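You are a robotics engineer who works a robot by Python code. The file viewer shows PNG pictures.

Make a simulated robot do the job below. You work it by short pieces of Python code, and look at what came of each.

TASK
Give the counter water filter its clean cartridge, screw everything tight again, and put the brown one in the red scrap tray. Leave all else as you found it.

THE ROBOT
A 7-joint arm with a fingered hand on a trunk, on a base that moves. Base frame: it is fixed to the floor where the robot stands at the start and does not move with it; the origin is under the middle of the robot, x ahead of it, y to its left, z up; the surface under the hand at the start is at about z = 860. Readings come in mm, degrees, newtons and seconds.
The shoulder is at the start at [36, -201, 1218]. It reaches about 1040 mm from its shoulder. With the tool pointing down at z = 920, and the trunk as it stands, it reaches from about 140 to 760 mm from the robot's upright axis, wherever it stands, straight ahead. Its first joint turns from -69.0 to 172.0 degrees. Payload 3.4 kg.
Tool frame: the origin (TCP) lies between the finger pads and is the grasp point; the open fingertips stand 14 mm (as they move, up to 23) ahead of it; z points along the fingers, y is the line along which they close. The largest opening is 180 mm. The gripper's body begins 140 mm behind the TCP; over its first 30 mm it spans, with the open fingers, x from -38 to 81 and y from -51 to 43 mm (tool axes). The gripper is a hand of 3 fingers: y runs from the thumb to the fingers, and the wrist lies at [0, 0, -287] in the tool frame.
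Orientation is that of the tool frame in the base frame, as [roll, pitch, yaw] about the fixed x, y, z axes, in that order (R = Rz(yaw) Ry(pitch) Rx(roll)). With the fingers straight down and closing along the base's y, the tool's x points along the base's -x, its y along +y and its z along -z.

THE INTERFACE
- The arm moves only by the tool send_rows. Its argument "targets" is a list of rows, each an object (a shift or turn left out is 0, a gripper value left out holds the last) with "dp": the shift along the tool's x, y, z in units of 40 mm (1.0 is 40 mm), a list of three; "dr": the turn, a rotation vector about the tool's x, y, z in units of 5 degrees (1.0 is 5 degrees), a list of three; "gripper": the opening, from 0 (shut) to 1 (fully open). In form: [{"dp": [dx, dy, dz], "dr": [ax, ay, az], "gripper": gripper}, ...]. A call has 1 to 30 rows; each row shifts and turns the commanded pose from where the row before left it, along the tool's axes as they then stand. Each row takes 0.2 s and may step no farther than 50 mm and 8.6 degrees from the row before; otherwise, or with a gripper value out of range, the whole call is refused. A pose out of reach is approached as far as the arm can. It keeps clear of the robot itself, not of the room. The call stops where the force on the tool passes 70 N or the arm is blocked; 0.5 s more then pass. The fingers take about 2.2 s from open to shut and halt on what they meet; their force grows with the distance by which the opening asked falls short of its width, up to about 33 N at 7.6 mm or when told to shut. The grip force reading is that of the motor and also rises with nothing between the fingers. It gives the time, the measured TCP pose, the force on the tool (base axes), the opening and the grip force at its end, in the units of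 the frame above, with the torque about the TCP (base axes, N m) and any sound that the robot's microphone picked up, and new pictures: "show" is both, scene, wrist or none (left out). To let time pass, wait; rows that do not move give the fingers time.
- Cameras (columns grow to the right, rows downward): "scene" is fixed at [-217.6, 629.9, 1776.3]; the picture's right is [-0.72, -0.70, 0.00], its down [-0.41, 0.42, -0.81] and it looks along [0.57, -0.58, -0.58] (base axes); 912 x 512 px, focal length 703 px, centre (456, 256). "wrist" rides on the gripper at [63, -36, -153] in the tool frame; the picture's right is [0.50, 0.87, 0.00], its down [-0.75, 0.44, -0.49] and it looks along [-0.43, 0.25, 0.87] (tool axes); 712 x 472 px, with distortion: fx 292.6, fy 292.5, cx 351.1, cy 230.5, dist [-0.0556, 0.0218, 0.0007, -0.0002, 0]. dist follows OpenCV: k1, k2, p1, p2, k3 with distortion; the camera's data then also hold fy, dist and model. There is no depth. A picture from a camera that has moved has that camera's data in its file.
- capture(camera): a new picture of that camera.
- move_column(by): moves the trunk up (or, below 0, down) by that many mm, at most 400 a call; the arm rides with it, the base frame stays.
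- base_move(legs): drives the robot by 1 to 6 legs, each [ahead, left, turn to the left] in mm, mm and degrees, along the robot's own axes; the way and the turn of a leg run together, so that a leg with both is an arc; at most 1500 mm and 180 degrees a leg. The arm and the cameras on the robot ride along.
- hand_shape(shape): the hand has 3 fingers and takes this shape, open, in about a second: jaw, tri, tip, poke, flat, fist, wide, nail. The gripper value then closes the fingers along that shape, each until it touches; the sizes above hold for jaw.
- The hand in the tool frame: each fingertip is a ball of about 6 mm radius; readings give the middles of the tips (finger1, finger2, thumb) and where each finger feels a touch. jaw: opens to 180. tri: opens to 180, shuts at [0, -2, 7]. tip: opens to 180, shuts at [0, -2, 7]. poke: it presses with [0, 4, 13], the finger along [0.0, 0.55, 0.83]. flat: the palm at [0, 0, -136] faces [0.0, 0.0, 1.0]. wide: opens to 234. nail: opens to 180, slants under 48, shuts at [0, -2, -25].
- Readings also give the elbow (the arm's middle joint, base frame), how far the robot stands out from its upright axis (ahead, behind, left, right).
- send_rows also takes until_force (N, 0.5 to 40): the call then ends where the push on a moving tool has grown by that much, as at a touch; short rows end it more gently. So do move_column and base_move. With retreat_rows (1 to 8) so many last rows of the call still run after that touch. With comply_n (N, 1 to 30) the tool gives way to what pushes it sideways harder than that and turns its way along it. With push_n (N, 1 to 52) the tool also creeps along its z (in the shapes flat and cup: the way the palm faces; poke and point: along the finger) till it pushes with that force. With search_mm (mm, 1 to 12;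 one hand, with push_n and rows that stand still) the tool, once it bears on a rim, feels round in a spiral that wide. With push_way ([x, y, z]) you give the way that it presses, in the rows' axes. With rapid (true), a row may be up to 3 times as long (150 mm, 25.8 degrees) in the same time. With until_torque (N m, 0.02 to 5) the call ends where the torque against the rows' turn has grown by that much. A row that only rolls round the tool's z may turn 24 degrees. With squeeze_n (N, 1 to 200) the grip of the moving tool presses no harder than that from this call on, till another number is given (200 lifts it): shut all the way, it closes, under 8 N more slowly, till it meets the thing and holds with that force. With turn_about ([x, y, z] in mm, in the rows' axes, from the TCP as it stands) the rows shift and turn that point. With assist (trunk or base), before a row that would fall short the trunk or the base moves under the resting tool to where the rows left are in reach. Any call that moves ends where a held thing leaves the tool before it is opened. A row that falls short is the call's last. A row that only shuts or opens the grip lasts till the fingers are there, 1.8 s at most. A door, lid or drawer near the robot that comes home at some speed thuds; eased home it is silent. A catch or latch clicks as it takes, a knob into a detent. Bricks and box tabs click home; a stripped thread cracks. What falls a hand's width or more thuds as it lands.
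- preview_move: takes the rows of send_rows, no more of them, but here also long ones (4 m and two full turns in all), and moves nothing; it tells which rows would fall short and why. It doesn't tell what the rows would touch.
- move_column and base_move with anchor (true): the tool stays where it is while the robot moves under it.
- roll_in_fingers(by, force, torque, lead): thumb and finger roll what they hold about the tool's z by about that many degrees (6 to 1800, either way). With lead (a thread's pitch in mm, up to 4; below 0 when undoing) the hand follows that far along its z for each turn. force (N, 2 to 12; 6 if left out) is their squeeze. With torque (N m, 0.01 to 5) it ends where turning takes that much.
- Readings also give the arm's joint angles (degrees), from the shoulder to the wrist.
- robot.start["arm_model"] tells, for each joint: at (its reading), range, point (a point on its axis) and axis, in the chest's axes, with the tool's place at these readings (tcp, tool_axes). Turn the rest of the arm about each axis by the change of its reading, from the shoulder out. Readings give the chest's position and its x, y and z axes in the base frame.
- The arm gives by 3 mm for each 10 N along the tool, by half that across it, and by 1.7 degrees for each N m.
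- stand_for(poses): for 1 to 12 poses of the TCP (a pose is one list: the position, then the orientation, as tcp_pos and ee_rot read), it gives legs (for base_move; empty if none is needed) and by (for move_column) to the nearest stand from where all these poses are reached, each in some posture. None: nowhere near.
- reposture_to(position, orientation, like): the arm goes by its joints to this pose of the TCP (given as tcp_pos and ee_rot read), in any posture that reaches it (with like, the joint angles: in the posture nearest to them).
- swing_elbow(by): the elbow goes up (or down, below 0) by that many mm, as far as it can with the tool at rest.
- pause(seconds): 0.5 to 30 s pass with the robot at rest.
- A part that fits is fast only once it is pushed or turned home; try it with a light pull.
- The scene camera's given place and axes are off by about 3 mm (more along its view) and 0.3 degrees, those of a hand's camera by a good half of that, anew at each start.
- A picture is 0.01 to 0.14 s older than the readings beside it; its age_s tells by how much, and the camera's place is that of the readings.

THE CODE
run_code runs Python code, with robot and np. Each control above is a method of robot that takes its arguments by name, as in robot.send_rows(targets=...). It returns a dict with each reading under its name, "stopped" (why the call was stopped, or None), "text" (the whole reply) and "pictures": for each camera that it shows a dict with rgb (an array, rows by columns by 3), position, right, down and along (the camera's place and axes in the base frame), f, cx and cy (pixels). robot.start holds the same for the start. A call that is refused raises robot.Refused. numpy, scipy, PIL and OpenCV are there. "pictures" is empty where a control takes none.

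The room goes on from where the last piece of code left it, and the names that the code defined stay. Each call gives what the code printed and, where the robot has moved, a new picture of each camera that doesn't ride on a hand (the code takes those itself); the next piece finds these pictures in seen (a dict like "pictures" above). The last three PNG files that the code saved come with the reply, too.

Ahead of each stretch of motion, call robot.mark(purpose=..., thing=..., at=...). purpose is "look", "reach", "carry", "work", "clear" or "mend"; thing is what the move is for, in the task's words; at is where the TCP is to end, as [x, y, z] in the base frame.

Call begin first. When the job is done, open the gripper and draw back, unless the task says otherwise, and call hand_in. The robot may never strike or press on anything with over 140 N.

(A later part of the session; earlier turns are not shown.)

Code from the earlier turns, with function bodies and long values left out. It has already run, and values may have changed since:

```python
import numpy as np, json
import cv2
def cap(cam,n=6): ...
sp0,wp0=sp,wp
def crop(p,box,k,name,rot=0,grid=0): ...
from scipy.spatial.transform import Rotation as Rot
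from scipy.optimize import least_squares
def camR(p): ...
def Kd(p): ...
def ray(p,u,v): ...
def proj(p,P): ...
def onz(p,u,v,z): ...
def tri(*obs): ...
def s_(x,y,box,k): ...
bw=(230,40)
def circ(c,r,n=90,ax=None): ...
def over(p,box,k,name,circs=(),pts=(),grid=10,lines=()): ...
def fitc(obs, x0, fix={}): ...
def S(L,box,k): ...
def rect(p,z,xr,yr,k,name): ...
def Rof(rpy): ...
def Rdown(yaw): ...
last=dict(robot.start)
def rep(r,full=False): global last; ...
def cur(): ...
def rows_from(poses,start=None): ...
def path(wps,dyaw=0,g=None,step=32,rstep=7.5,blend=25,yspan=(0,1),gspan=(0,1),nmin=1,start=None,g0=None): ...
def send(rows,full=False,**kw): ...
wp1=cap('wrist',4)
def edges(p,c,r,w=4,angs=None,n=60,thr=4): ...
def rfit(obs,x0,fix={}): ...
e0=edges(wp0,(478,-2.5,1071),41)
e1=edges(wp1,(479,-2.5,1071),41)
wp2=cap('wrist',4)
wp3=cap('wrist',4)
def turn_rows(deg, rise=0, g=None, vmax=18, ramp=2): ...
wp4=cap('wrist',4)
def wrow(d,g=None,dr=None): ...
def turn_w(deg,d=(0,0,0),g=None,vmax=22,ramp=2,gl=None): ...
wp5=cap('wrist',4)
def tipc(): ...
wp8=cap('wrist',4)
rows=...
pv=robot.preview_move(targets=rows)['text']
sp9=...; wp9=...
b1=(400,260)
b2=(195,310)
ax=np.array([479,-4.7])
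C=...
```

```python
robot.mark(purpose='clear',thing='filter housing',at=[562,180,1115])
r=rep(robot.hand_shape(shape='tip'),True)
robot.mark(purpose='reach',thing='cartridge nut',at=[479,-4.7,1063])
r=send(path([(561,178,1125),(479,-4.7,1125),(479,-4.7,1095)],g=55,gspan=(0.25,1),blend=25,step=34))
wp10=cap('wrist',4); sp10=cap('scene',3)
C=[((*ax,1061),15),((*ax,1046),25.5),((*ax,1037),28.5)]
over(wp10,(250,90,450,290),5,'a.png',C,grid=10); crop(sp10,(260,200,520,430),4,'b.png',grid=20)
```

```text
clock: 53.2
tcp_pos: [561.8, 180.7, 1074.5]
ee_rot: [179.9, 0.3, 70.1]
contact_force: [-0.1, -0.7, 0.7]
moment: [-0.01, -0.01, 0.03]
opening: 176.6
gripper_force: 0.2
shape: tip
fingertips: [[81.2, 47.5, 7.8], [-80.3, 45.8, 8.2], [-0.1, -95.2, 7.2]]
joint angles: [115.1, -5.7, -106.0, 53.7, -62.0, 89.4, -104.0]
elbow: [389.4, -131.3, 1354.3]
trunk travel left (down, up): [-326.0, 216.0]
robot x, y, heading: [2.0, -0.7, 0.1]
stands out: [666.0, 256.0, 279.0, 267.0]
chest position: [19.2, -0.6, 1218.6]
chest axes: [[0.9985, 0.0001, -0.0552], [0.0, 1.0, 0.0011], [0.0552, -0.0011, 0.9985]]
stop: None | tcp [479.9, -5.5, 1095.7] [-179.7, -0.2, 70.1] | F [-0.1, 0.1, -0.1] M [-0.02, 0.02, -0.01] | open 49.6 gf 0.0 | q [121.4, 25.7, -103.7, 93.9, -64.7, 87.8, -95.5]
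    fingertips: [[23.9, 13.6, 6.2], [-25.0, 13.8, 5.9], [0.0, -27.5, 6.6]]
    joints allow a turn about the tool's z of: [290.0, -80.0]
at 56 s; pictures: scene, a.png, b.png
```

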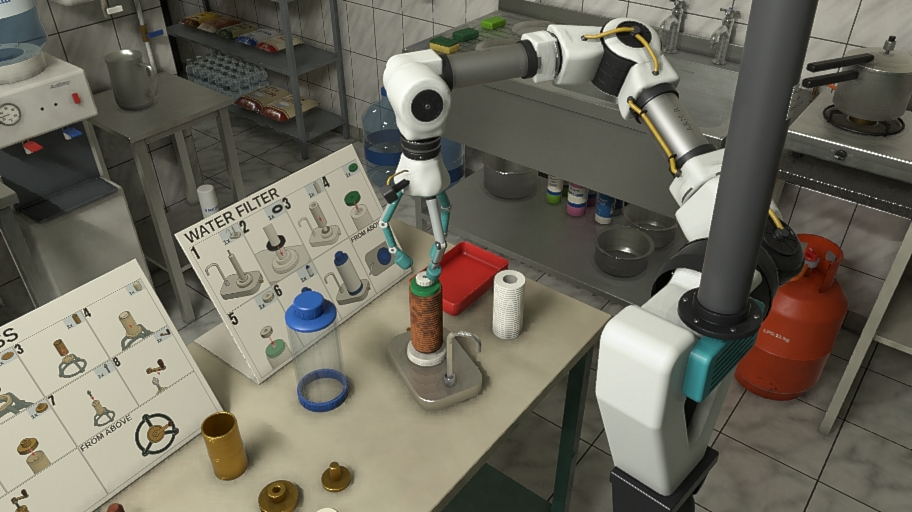

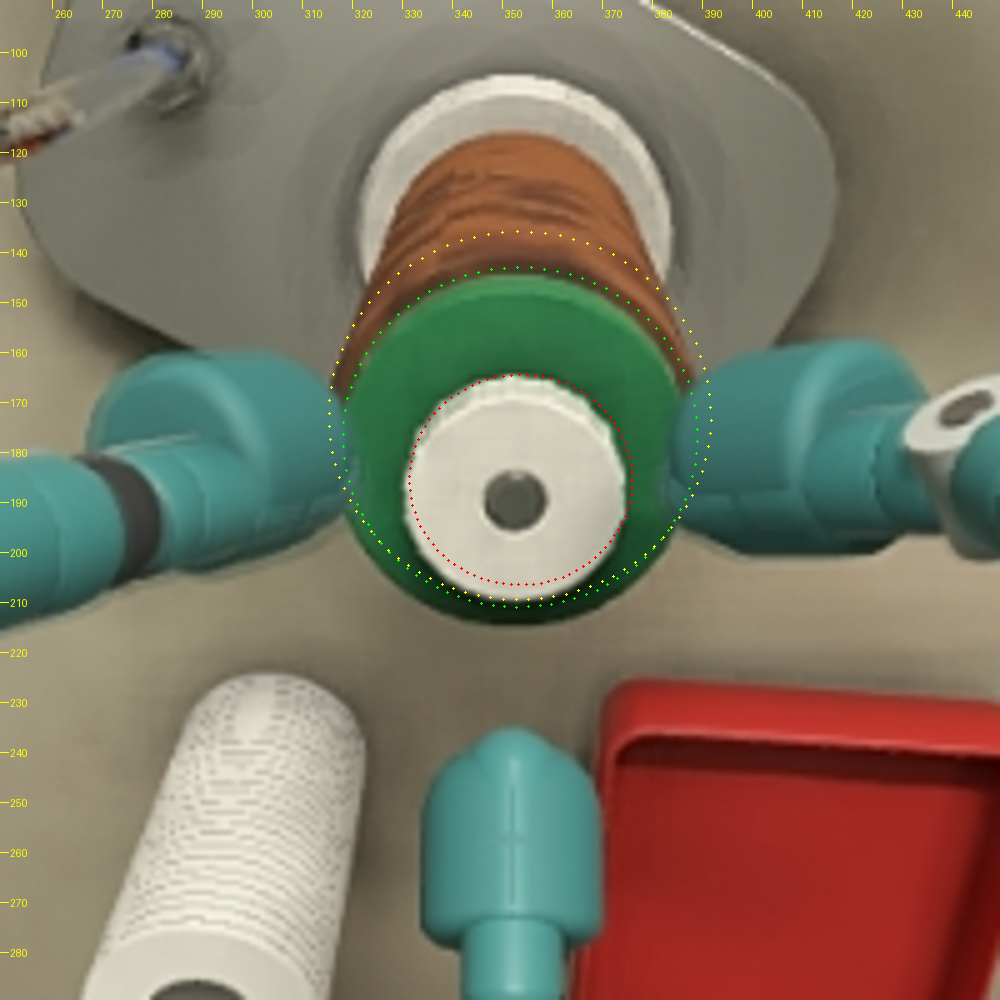

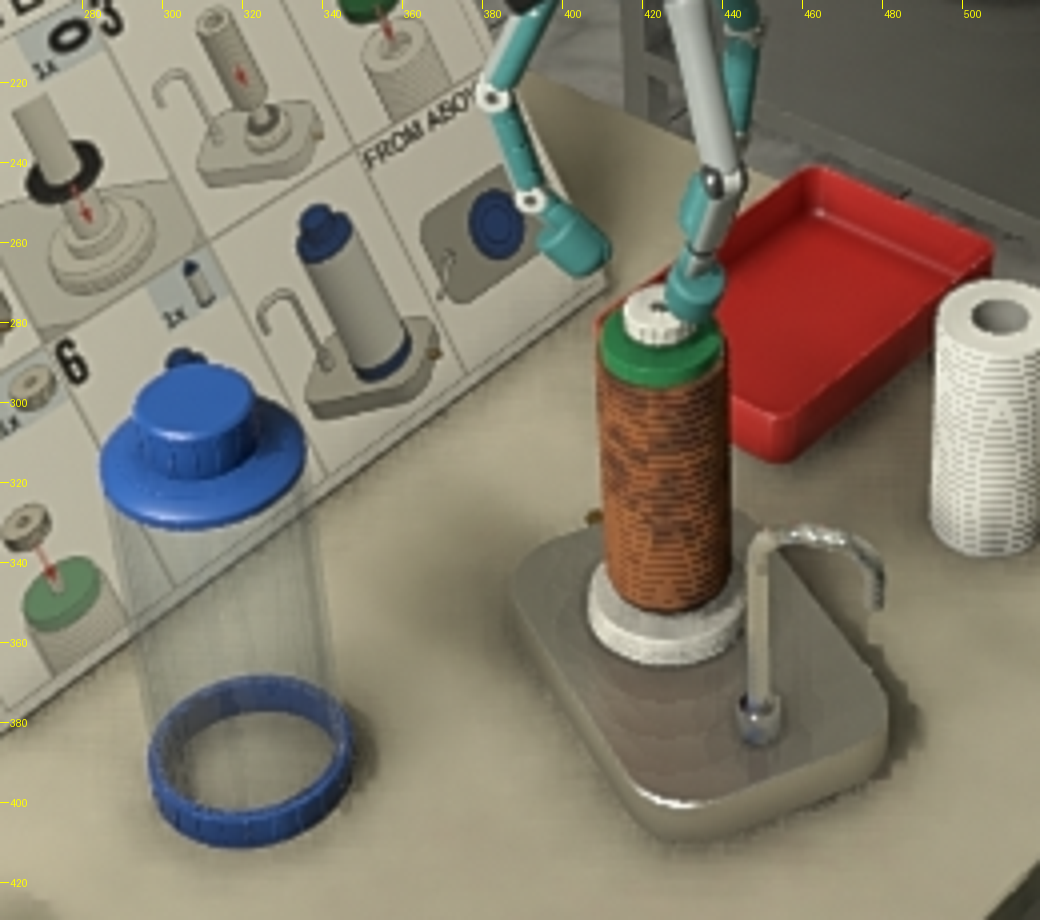

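```python
from scipy.sparse import lil_matrix
sift=cv2.SIFT_create(contrastThreshold=0.02)
def feats(p):
    g=cv2.resize(cv2.cvtColor(p['rgb'],cv2.COLOR_RGB2GRAY),None,fx=2,fy=2,interpolation=cv2.INTER_CUBIC)
    k,d=sift.detectAndCompute(g,None)
    return np.array([((q.pt[0]-0.25+0.5)/2-0.5,(q.pt[1]-0.25+0.5)/2-0.5) for q in k]),d
def calib(W):
    F=[feats(p) for p in W]; bf=cv2.BFMatcher(); M=[]
    for i in range(len(W)):
        for j in range(i+1,len(W)):
            if np.linalg.norm(W[i]['position']-W[j]['position'])<25: continue
            n=0
            for m,m2 in bf.knnMatch(F[i][1],F[j][1],k=2):
                if m.distance<0.7*m2.distance:
                    a,b=F[i][0][m.queryIdx],F[j][0][m.trainIdx]
                    try: X,e=tri((W[i],*a),(W[j],*b))
                    except: continue
                    d=np.linalg.norm(X-W[i]['position'])
                    if e[0]/d<0.012 and 250<d<2500 and X[2]<1150 and X[2]>-100 and np.hypot(X[0]-520,X[1]-60)>170: M.append((i,j,a,b)); n+=1
    print(len(M),'matches')
    I=np.array([m[0] for m in M]);J=np.array([m[1] for m in M]); K,dd=Kd(W[0])
    def nr(A):
        x=cv2.undistortPoints(np.array(A,float)[:,None],K,dd)[:,0]; x=np.c_[x,np.ones(len(x))]; return x/np.linalg.norm(x,axis=1)[:,None]
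    a=nr([m[2] for m in M]); b=nr([m[3] for m in M])
    R0=np.array([camR(p).T for p in W]); P0=np.array([p['position'] for p in W])
    def res(x):
        dR=Rot.from_rotvec(x[3:6],degrees=True).as_matrix(); e=x[6:].reshape(-1,6)
        R=Rot.from_rotvec(e[:,3:],degrees=True).as_matrix()@R0@dR; P=P0+R0@x[:3]+e[:,:3]
        A=np.einsum('nij,nj->ni',R[I],a);B=np.einsum('nij,nj->ni',R[J],b);T=P[J]-P[I]
        r=(np.cross(A,B)*T).sum(1)/np.sqrt((np.cross(T,A)**2).sum(1)+(np.cross(T,B)**2).sum(1))*292/0.3
        r=np.sign(r)*np.sqrt(2*np.log1p(r*r/2)*1.0)
        return np.r_[r,x[:3]/2,x[3:6]/0.2,(e/[.5,.5,.5,.08,.08,.08]).ravel()]
    s=least_squares(res,np.zeros(6+6*len(W))); cov=np.linalg.inv(s.jac.T@s.jac)
    print('cam-frame dt',s.x[:3],'drot',s.x[3:6],'sd',np.sqrt(np.diag(cov))[:6]); print(s.x[6:].reshape(-1,6)); print(np.median(np.abs(s.fun[:len(M)])))
    return s.x
Wl=[wp0,wp1,wp2,wp3,wp4,wp5,wp8,wp9,wp10]
xc=calib(Wl)
def fixc(p,x=None):
    x=xc if x is None else x
    q=dict(p); R0=camR(p).T; R=R0@Rot.from_rotvec(x[3:6],degrees=True).as_matrix()
    q['position']=p['position']+R0@x[:3]; q['right'],q['down'],q['along']=R.T; return q
for nm,f in (('raw',lambda p:p),('cal',fixc)):
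    print(nm,'nut hole',tri((f(wp10),*s_(516,501,(250,90),5)),(f(wp9),*s_(353,537,b2,10))))
    print(' at z1061',onz(f(wp10),*s_(516,501,(250,90),5),1061))
    print(' lid',rfit([(f(wp0),e0),(f(wp1),e1)],[478,-3,1071,41]))
```

```text
4457 matches
cam-frame dt [ 0.55 -1.52 -0.93] drot [ 0.05 -0.13  0.15] sd [0.4  1.06 1.75 0.05 0.07 0.12]
[[ 0.55  0.02  0.87 -0.02 -0.06 -0.05]
 [ 0.14 -0.94 -0.34 -0.   -0.    0.02]
 [ 0.06 -0.52 -0.25 -0.03  0.03  0.05]
 [-0.78  0.62  0.24 -0.02 -0.03 -0.07]
 [-0.42  0.25 -0.32 -0.03 -0.01 -0.12]
 [ 0.36  0.12 -0.36  0.01 -0.02 -0.01]
 [ 0.35  0.51 -0.    0.14  0.03  0.11]
 [-0.36 -0.35  0.16  0.    0.03 -0.  ]
 [ 0.1   0.28  0.   -0.04 -0.01  0.05]]
0.3787067537947906
raw nut hole (array([ 479.02,   -8.53, 1057.75]), [0.01, 0.01])
 at z1061 [ 478.78   -7.29 1061.  ]
 lid (array([ 479.79,   -2.06, 1068.85,   41.7 ]), np.float64(0.54), [49, 55])
cal nut hole (array([ 478.53,   -6.43, 1057.74]), [0.33, 0.33])
 at z1061 [ 478.6    -5.35 1061.  ]
 lid (array([ 478.48,   -2.78, 1067.41,   41.94]), np.float64(0.55), [50, 56])
at 56 s; pictures: none, as the robot has not moved
```

```python
def capw(n=4): return fixc(cap('wrist',n))
r=send(path([(478.6,-5.4,1062.5)],g=46,step=12,g0=55))
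wp11=capw(); sp11=cap('scene',4)
C=[((478.6,-5.4,1061),15),((478.6,-5.4,1046),25.5),((478.6,-5.4,1037),28.5)]
over(wp11,(270,120,430,280),6,'a.png',C,grid=10); crop(sp11,(385,240,465,320),12,'b.png',grid=10)
```

```text
stop: None | tcp [477.6, -4.8, 1061.4] [179.8, 0.0, 70.1] | F [-0.3, -1.0, -0.4] M [0.02, -0.02, -0.04] | open 47.0 gf 0.1 | q [119.6, 25.7, -105.7, 96.2, -66.9, 84.5, -94.1]
    fingertips: [[25.0, 14.8, 6.6], [-24.6, 14.7, 7.1], [-0.2, -29.2, 7.0]]
    joints allow a turn about the tool's z of: [290.0, -80.0]
at 58 s; pictures: scene, a.png, b.png
```

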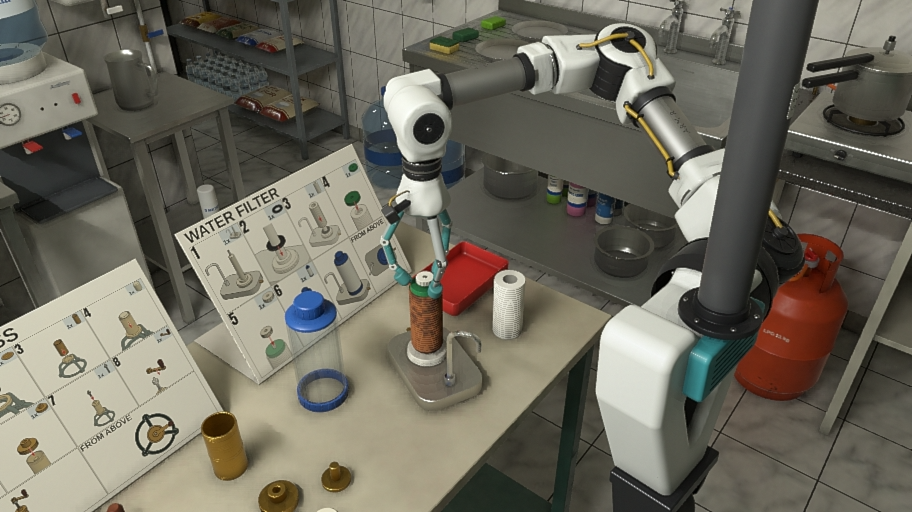

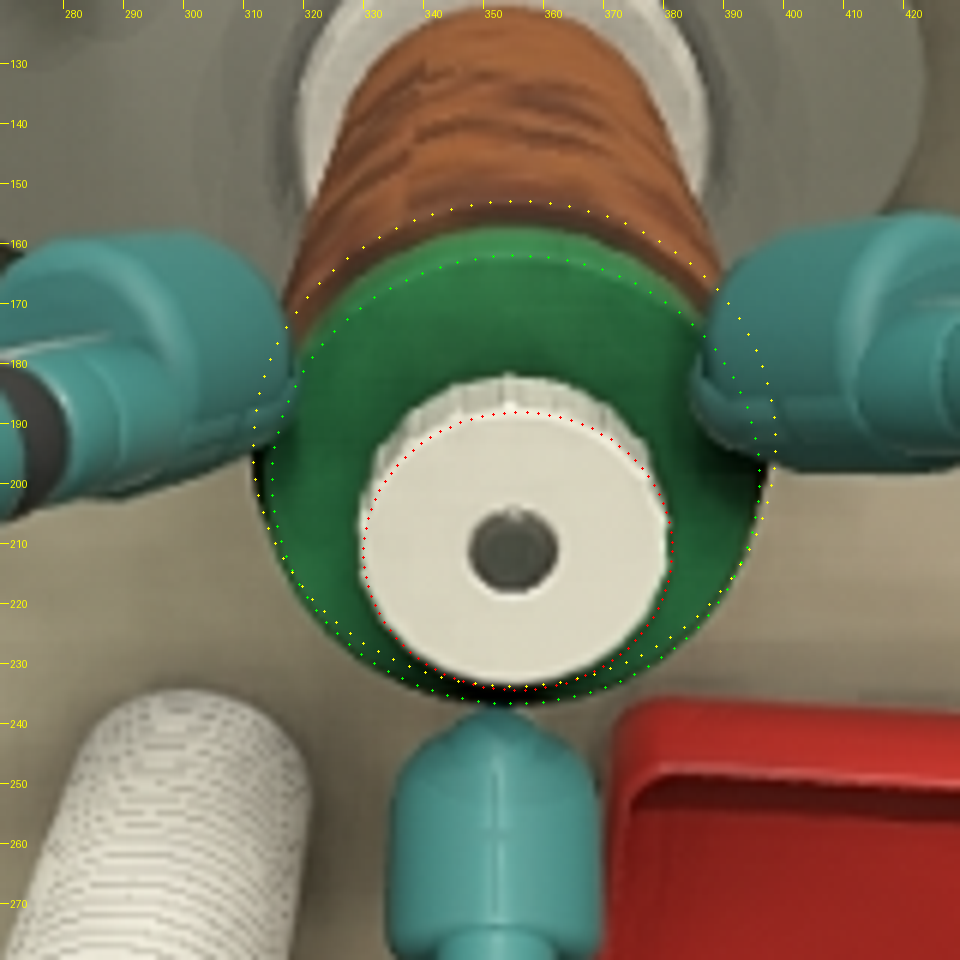

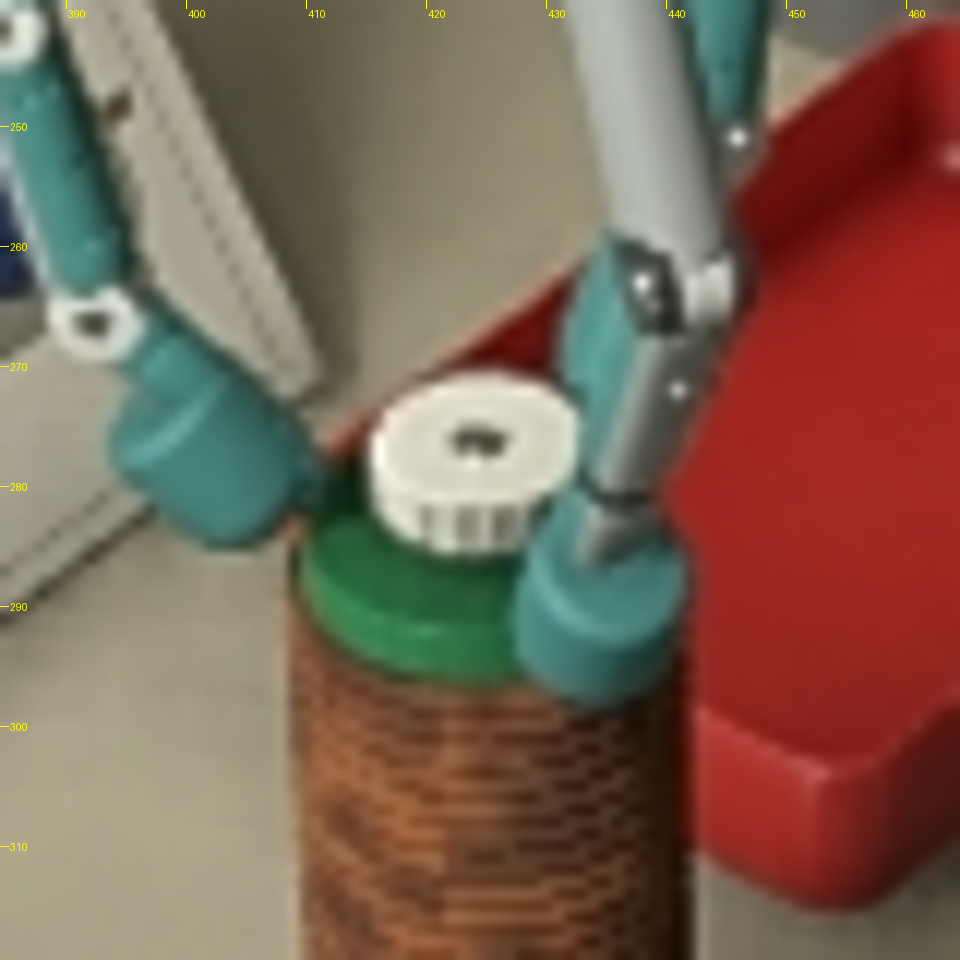

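```python
robot.mark(purpose='work',thing='cartridge nut (unscrew)',at=[478,-5,1070])
r=rep(robot.roll_in_fingers(by=-360,force=10,torque=0.6,lead=-1.5),True)
wp12=capw(); sp12=cap('scene',4)
C=[((478.3,-5.4,1061),15),((478.3,-5.4,1046),25.5),((478.3,-5.4,1037),28.5)]
over(wp12,(270,120,430,280),6,'a.png',C,grid=10); crop(sp12,(385,240,465,320),12,'b.png',grid=10)
```

```text
clock: 90.9
tcp_pos: [478.2, -6.3, 1063.2]
ee_rot: [179.8, -0.1, 69.8]
contact_force: [-0.4, 0.5, 0.5]
mean force: [0.1, -0.15, -0.21]
moment: [0.0, -0.02, 0.0]
opening: 31.0
gripper_force: 0.0
shape: tip
fingertips: [[19.6, 10.7, 7.2], [-19.3, 11.2, 7.1], [0.3, -22.4, 8.0]]
joint angles: [105.6, 26.4, -86.9, 95.2, -78.3, 97.7, -89.9]
elbow: [384.5, -347.4, 1297.7]
trunk travel left (down, up): [-326.0, 216.0]
robot x, y, heading: [2.0, -0.7, 0.1]
stands out: [587.0, 256.0, 238.0, 416.0]
chest position: [20.6, -4.9, 1220.1]
chest axes: [[0.9985, 0.0002, -0.0547], [0.0, 1.0, 0.003], [0.0547, -0.003, 0.9985]]
fingers rolled: -360.0
strokes: 3
at 91 s; pictures: scene, a.png, b.png
```

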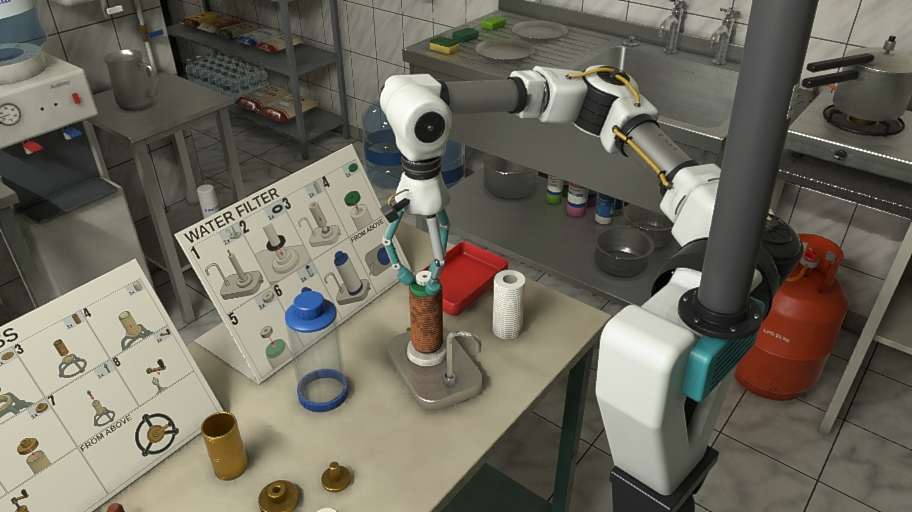

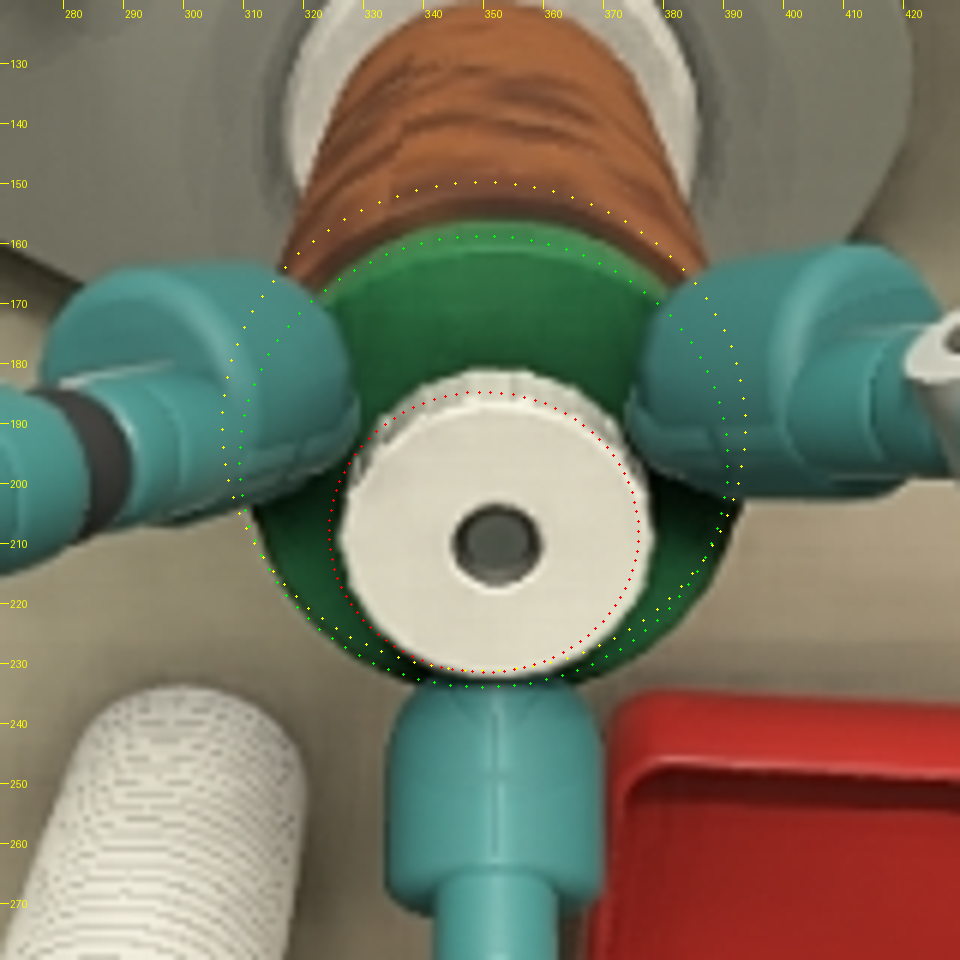

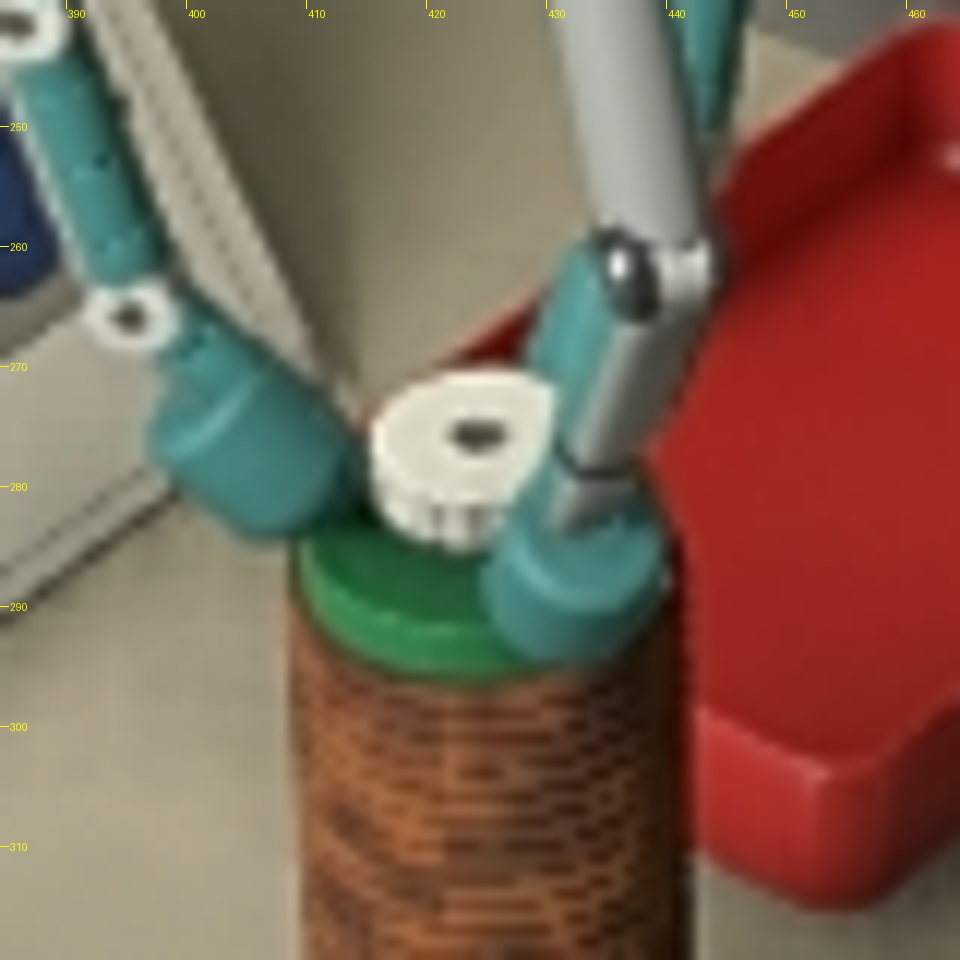

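```python
def darkc(p,u,v,w=4,h=3):
    g=p['rgb'][int(v)-h:int(v)+h+2,int(u)-w:int(u)+w+2].astype(float).mean(2)
    wt=np.clip(np.percentile(g,75)-12-g,0,None); yy,xx=np.mgrid[:g.shape[0],:g.shape[1]]
    return (xx*wt).sum()/wt.sum()+int(u)-w,(yy*wt).sum()/wt.sum()+int(v)-h
for p in (sp9,sp10,sp11,sp12):
    col=p['rgb'][266:290,423:426].astype(float).mean(1)[:,1]
    i=np.argmax(col>130); top=266+i-1+(130-col[i-1])/(col[i]-col[i-1])
    col2=col[12:]; j=np.argmax(col2[4:]<130)+4; bot=278+j-1+(col2[j-1]-130)/(col2[j-1]-col2[j])
    print(darkc(p,424,276,4,2),top,bot)
print(proj(sp11,[[476,-7,1061],[476,-7,1062]]))
```

```text
(np.float64(424.44699235626456), np.float64(276.23728813559325)) 265.96938775510205 285.75563909774434
(np.float64(426.3865763149403), np.float64(276.0838980316231)) 265.67605633802816 285.7709090909091
(np.float64(424.4682973929836), np.float64(276.24444802059867)) 265.72189349112426 285.38990825688074
(np.float64(424.5239240844694), np.float64(275.971932638332)) 265.6715328467153 284.9425287356322
[[424.95 275.93]
 [424.93 275.45]]
at 91 s; pictures: none, as the robot has not moved
```

```python
r=send([{'gripper':40/180}]+turn_w(250,(0,0,0))+[{'gripper':23/180},{}])
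print(tipc())
r=send(turn_w(-315,(0,0,2.6),vmax=22)+[{},{}],True,until_torque=0.4)
wp13=capw(); sp13=cap('scene',4)
over(wp13,(270,120,430,280),6,'a.png',C,grid=10); crop(sp13,(385,240,465,320),12,'b.png',grid=10)
```

```text
stop: None | tcp [477.8, -7.6, 1062.4] [-179.9, 0.3, 179.9] | F [-1.3, -1.8, -0.5] M [0.0, -0.01, 0.03] | open 27.2 gf 11.7 | q [122.1, 25.4, -108.5, 96.2, -65.0, 82.8, 155.0]
    mean force: [-1.5, -0.24, -0.05]
    fingertips: [[15.7, 8.9, 7.0], [-16.5, 10.5, 6.1], [-0.4, -16.3, 6.5]]
    touch: [[12.0, 8.6, 7.4], [-13.1, 6.9, 6.2], [-1.1, -12.7, 5.4]]
    joints allow a turn about the tool's z of: [20.0, -330.0]
(array([-0.8,  1.7]), np.float64(18.001508123998494))
clock: 100.5
tcp_pos: [478.8, -5.9, 1063.9]
ee_rot: [180.0, 0.1, 135.0]
contact_force: [-4.0, 0.2, -2.5]
mean force: [-2.93, 0.89, -2.36]
moment: [0.02, 0.03, -0.03]
opening: 26.5
gripper_force: 14.0
shape: tip
fingertips: [[14.7, 9.1, 7.8], [-15.9, 8.4, 6.0], [0.8, -16.8, 5.8]]
touch: [[12.2, 8.1, 7.7], [-13.4, 7.2, 6.8], [-1.2, -12.9, 6.0]]
joint angles: [99.3, 26.1, -81.8, 95.4, -83.0, 100.7, -154.6]
elbow: [388.3, -340.5, 1284.8]
joints allow a turn about the tool's z of: [350.0, -10.0]
trunk travel left (down, up): [-326.0, 216.0]
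robot x, y, heading: [2.0, -0.7, 0.1]
stands out: [588.0, 256.0, 238.0, 417.0]
chest position: [16.1, -3.3, 1236.0]
chest axes: [[0.999, 0.0001, -0.0437], [0.0, 1.0, 0.0026], [0.0437, -0.0026, 0.999]]
at 100 s; pictures: scene, a.png, b.png
```

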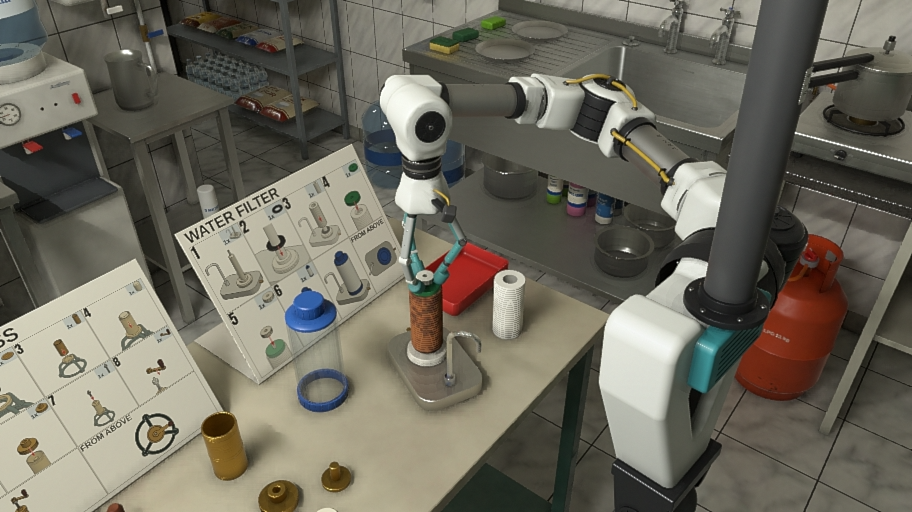

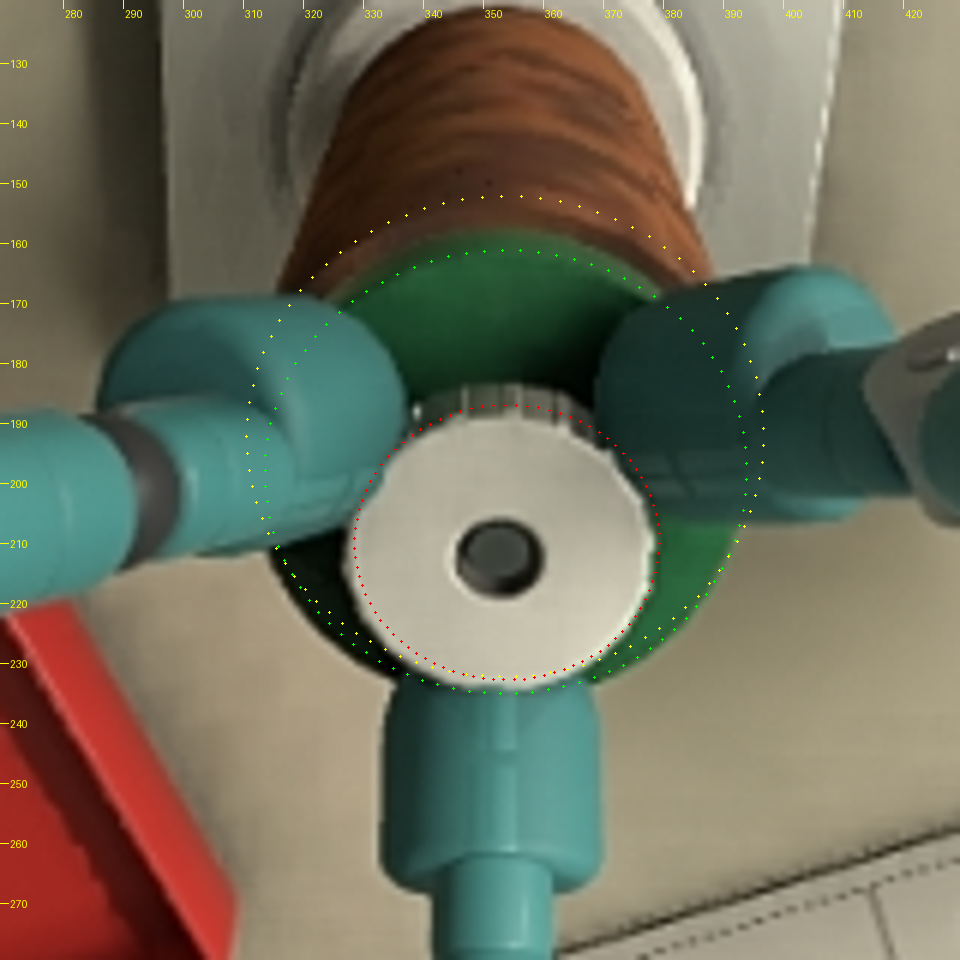

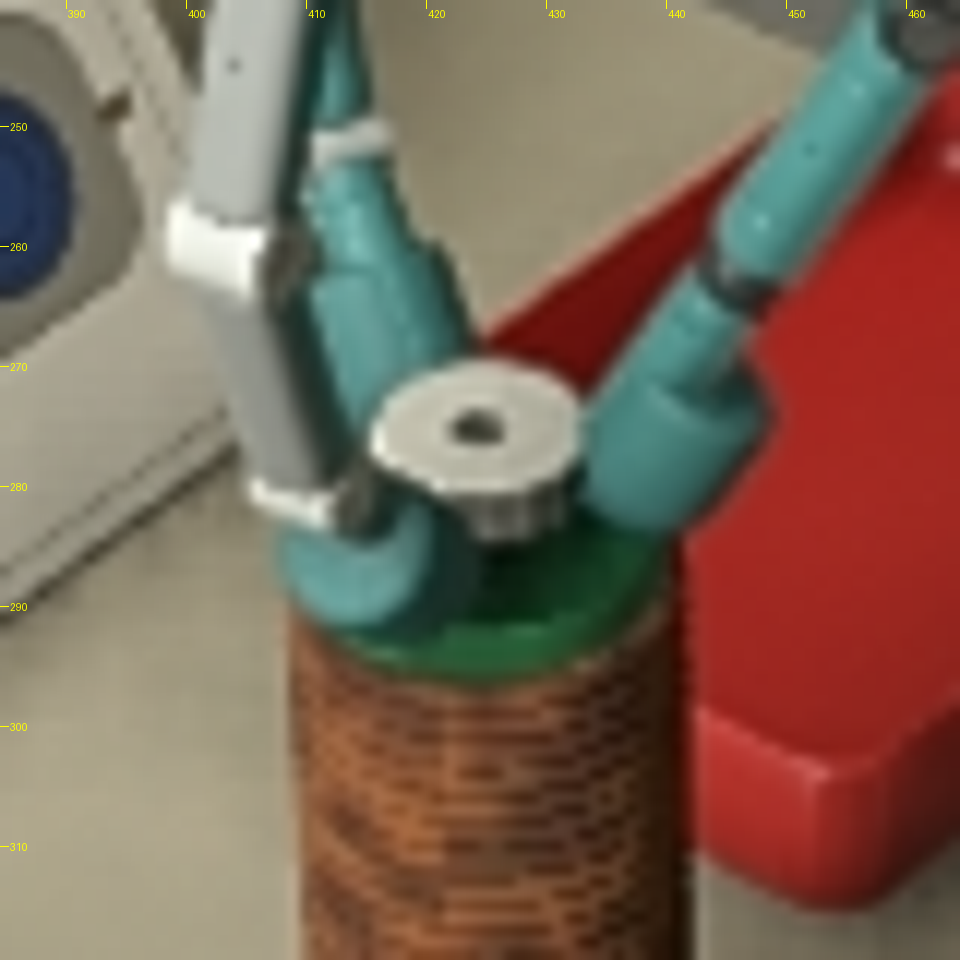

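```python
def meanF():
    for l in last['text'].split('\n'):
        if l.startswith('mean force'): return np.array(json.loads(l.split(':',1)[1]))
    return np.array(last['contact_force'])
undone=675
for k in range(2):
    back=310 if k==0 else 300
    r=send([wrow([0,0,-1.0 if k==0 else -2.0],g=40)]+turn_w(back,(-0.4,0.4,0) if k==0 else (0,0,0))+[{'gripper':23/180}])
    r=send(turn_w(-300,(0,0,3.1),vmax=22)+[{},{},{}],until_torque=0.4); undone+=300
    print(undone,meanF(),tipc())
    if r['stopped'] or meanF()[2]>-1.3: break
wp13=capw(); sp13=cap('scene',4)
over(wp13,(270,120,430,280),6,'a.png',C,grid=10); crop(sp13,(385,240,465,320),12,'b.png',grid=10)
```

```text
stop: None | tcp [477.8, -6.7, 1065.1] [-179.8, 0.2, -175.5] | F [-2.8, -1.5, 0.0] M [0.03, 0.01, -0.02] | open 28.3 gf 24.0 | q [112.5, 26.4, -99.2, 95.8, -72.5, 88.4, 153.0]
    fingertips: [[15.3, 8.0, 5.8], [-15.7, 9.7, 6.2], [0.2, -17.4, 4.7]]
    touch: [[12.8, 6.9, 6.4], [-13.4, 8.0, 5.7], [-0.5, -13.9, 4.8]]
    joints allow a turn about the tool's z of: [20.0, -320.0]
stop: None | tcp [477.9, -5.5, 1066.9] [179.7, 0.1, 125.2] | F [-3.4, 2.2, -2.2] M [-0.02, 0.02, -0.03] | open 28.2 gf 22.8 | q [97.1, 26.1, -80.5, 95.6, -84.6, 101.2, -144.8]
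    mean force: [-4.08, 2.08, -2.59]
    fingertips: [[14.0, 8.0, 5.7], [-15.7, 9.7, 6.2], [0.3, -16.6, 5.4]]
    touch: [[11.4, 8.0, 5.9], [-13.1, 8.5, 6.6], [-1.5, -12.0, 5.1]]
    joints allow a turn about the tool's z of: [320.0, -20.0]
975 [-4.08  2.08 -2.59] (array([-1.33,  0.42]), np.float64(17.101960250825652))
stop: None | tcp [479.2, -5.3, 1066.1] [-179.7, 0.2, -174.9] | F [1.1, -0.4, 0.1] M [0.0, 0.01, 0.0] | open 27.6 gf 13.7 | q [105.0, 26.6, -92.9, 95.6, -78.3, 92.1, 153.9]
    fingertips: [[15.8, 8.7, 5.4], [-16.3, 8.3, 7.0], [0.3, -17.9, 5.7]]
    touch: [[11.9, 6.7, 6.5], [-12.4, 6.9, 7.1], [1.4, -13.5, 6.1]]
    joints allow a turn about the tool's z of: [20.0, -320.0]
stop: None | tcp [478.8, -7.8, 1066.8] [-179.9, 0.2, 124.7] | F [-1.0, -1.2, -3.7] M [0.03, -0.02, -0.03] | open 28.4 gf 22.0 | q [94.7, 25.7, -78.9, 95.3, -86.5, 102.3, -144.5]
    mean force: [-1.32, -1.47, -3.37]
    fingertips: [[15.8, 8.7, 5.4], [-14.9, 7.3, 6.8], [0.0, -17.1, 5.0]]
    touch: [[12.8, 7.2, 6.1], [-12.6, 7.8, 6.3], [0.3, -14.2, 4.2]]
    joints allow a turn about the tool's z of: [320.0, -20.0]
1275 [-1.32 -1.47 -3.37] (array([0.81, 0.14]), np.float64(17.261913667841586))
at 120 s; pictures: scene, a.png, b.png
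```

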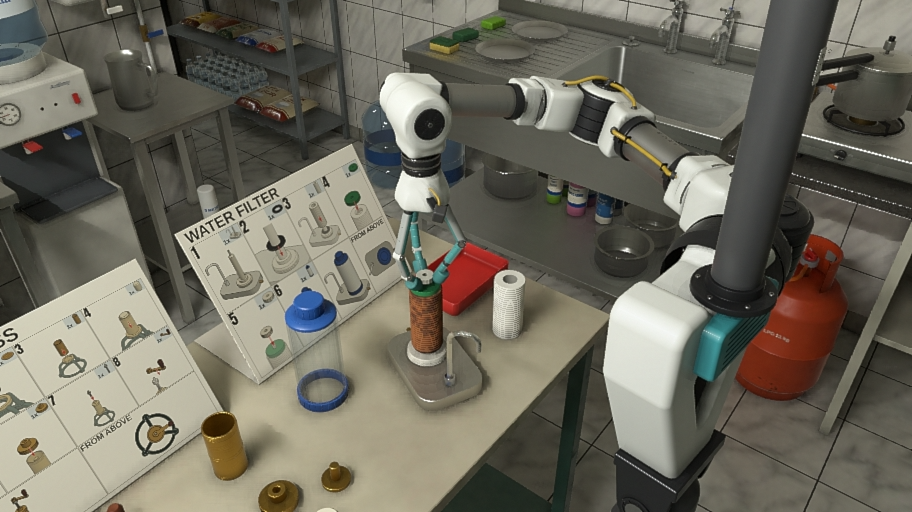

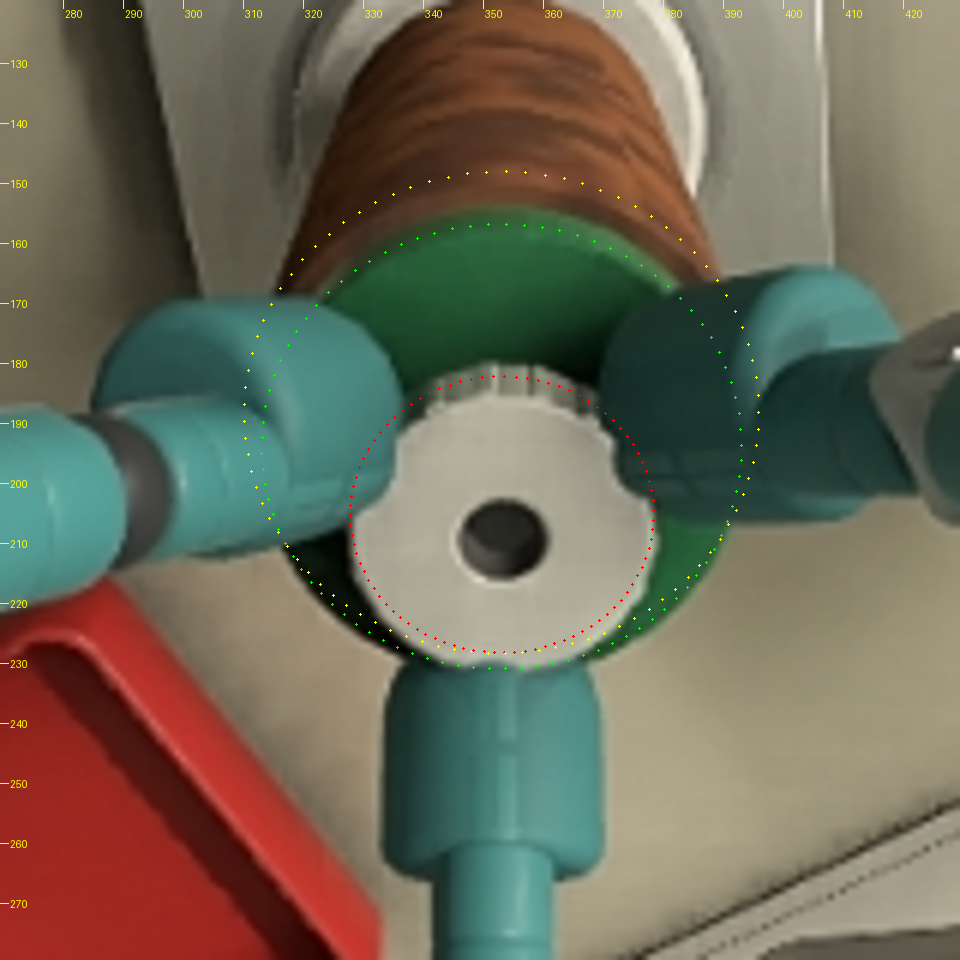

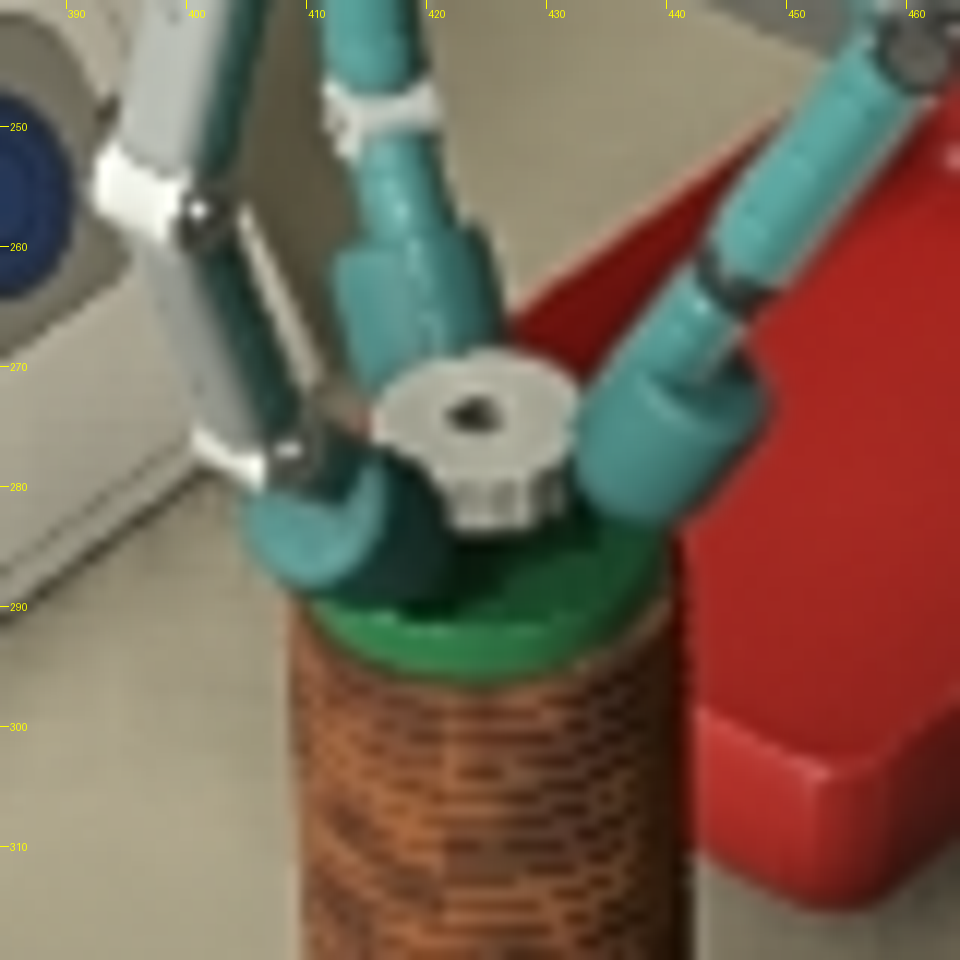

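```python
for k in range(3):
    r=send([wrow([0,0,-2.0],g=40)]+turn_w(295,(0,0,0))+[{'gripper':23.5/180}])
    r=send(turn_w(-295,(0,0,3.1),vmax=22)+[{},{},{}],until_torque=0.4); undone+=295
    print(undone,meanF(),tipc(),last['chest position'])
    if r['stopped'] or meanF()[2]>-1.3: break
wp13=capw(); sp13=cap('scene',4)
over(wp13,(270,120,430,280),6,'a.png',C,grid=10); crop(sp13,(385,240,465,320),12,'b.png',grid=10)
```

```text
stop: None | tcp [478.5, -7.6, 1066.3] [-179.9, 0.3, -170.1] | F [-1.8, -3.1, 0.2] M [0.0, 0.01, 0.03] | open 28.0 gf 19.4 | q [104.5, 26.7, -92.2, 95.7, -78.8, 92.5, 149.2]
    fingertips: [[16.6, 8.1, 6.5], [-15.1, 10.0, 5.7], [0.0, -17.1, 5.0]]
    touch: [[12.5, 6.4, 6.5], [-12.8, 8.2, 6.1], [-0.6, -12.9, 5.3]]
    joints allow a turn about the tool's z of: [20.0, -320.0]
stop: None | tcp [479.0, -4.7, 1070.2] [179.9, 0.0, 125.0] | F [-2.7, 1.9, -0.1] M [0.01, 0.02, 0.01] | open 28.0 gf 20.7 | q [94.7, 25.7, -78.6, 95.2, -86.4, 102.4, -145.0]
    mean force: [-1.97, 1.15, 0.49]
    fingertips: [[15.5, 8.1, 5.7], [-15.3, 9.8, 7.2], [-0.6, -16.5, 4.6]]
    touch: [[11.3, 8.6, 5.9], [-13.0, 7.7, 6.6], [-0.6, -12.6, 5.0]]
    joints allow a turn about the tool's z of: [320.0, -20.0]
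1570 [-1.97  1.15  0.49] (array([-0.34,  0.9 ]), np.float64(17.40299826237816)) [12.5, -2.6, 1256.8]
at 130 s; pictures: scene, a.png, b.png
```

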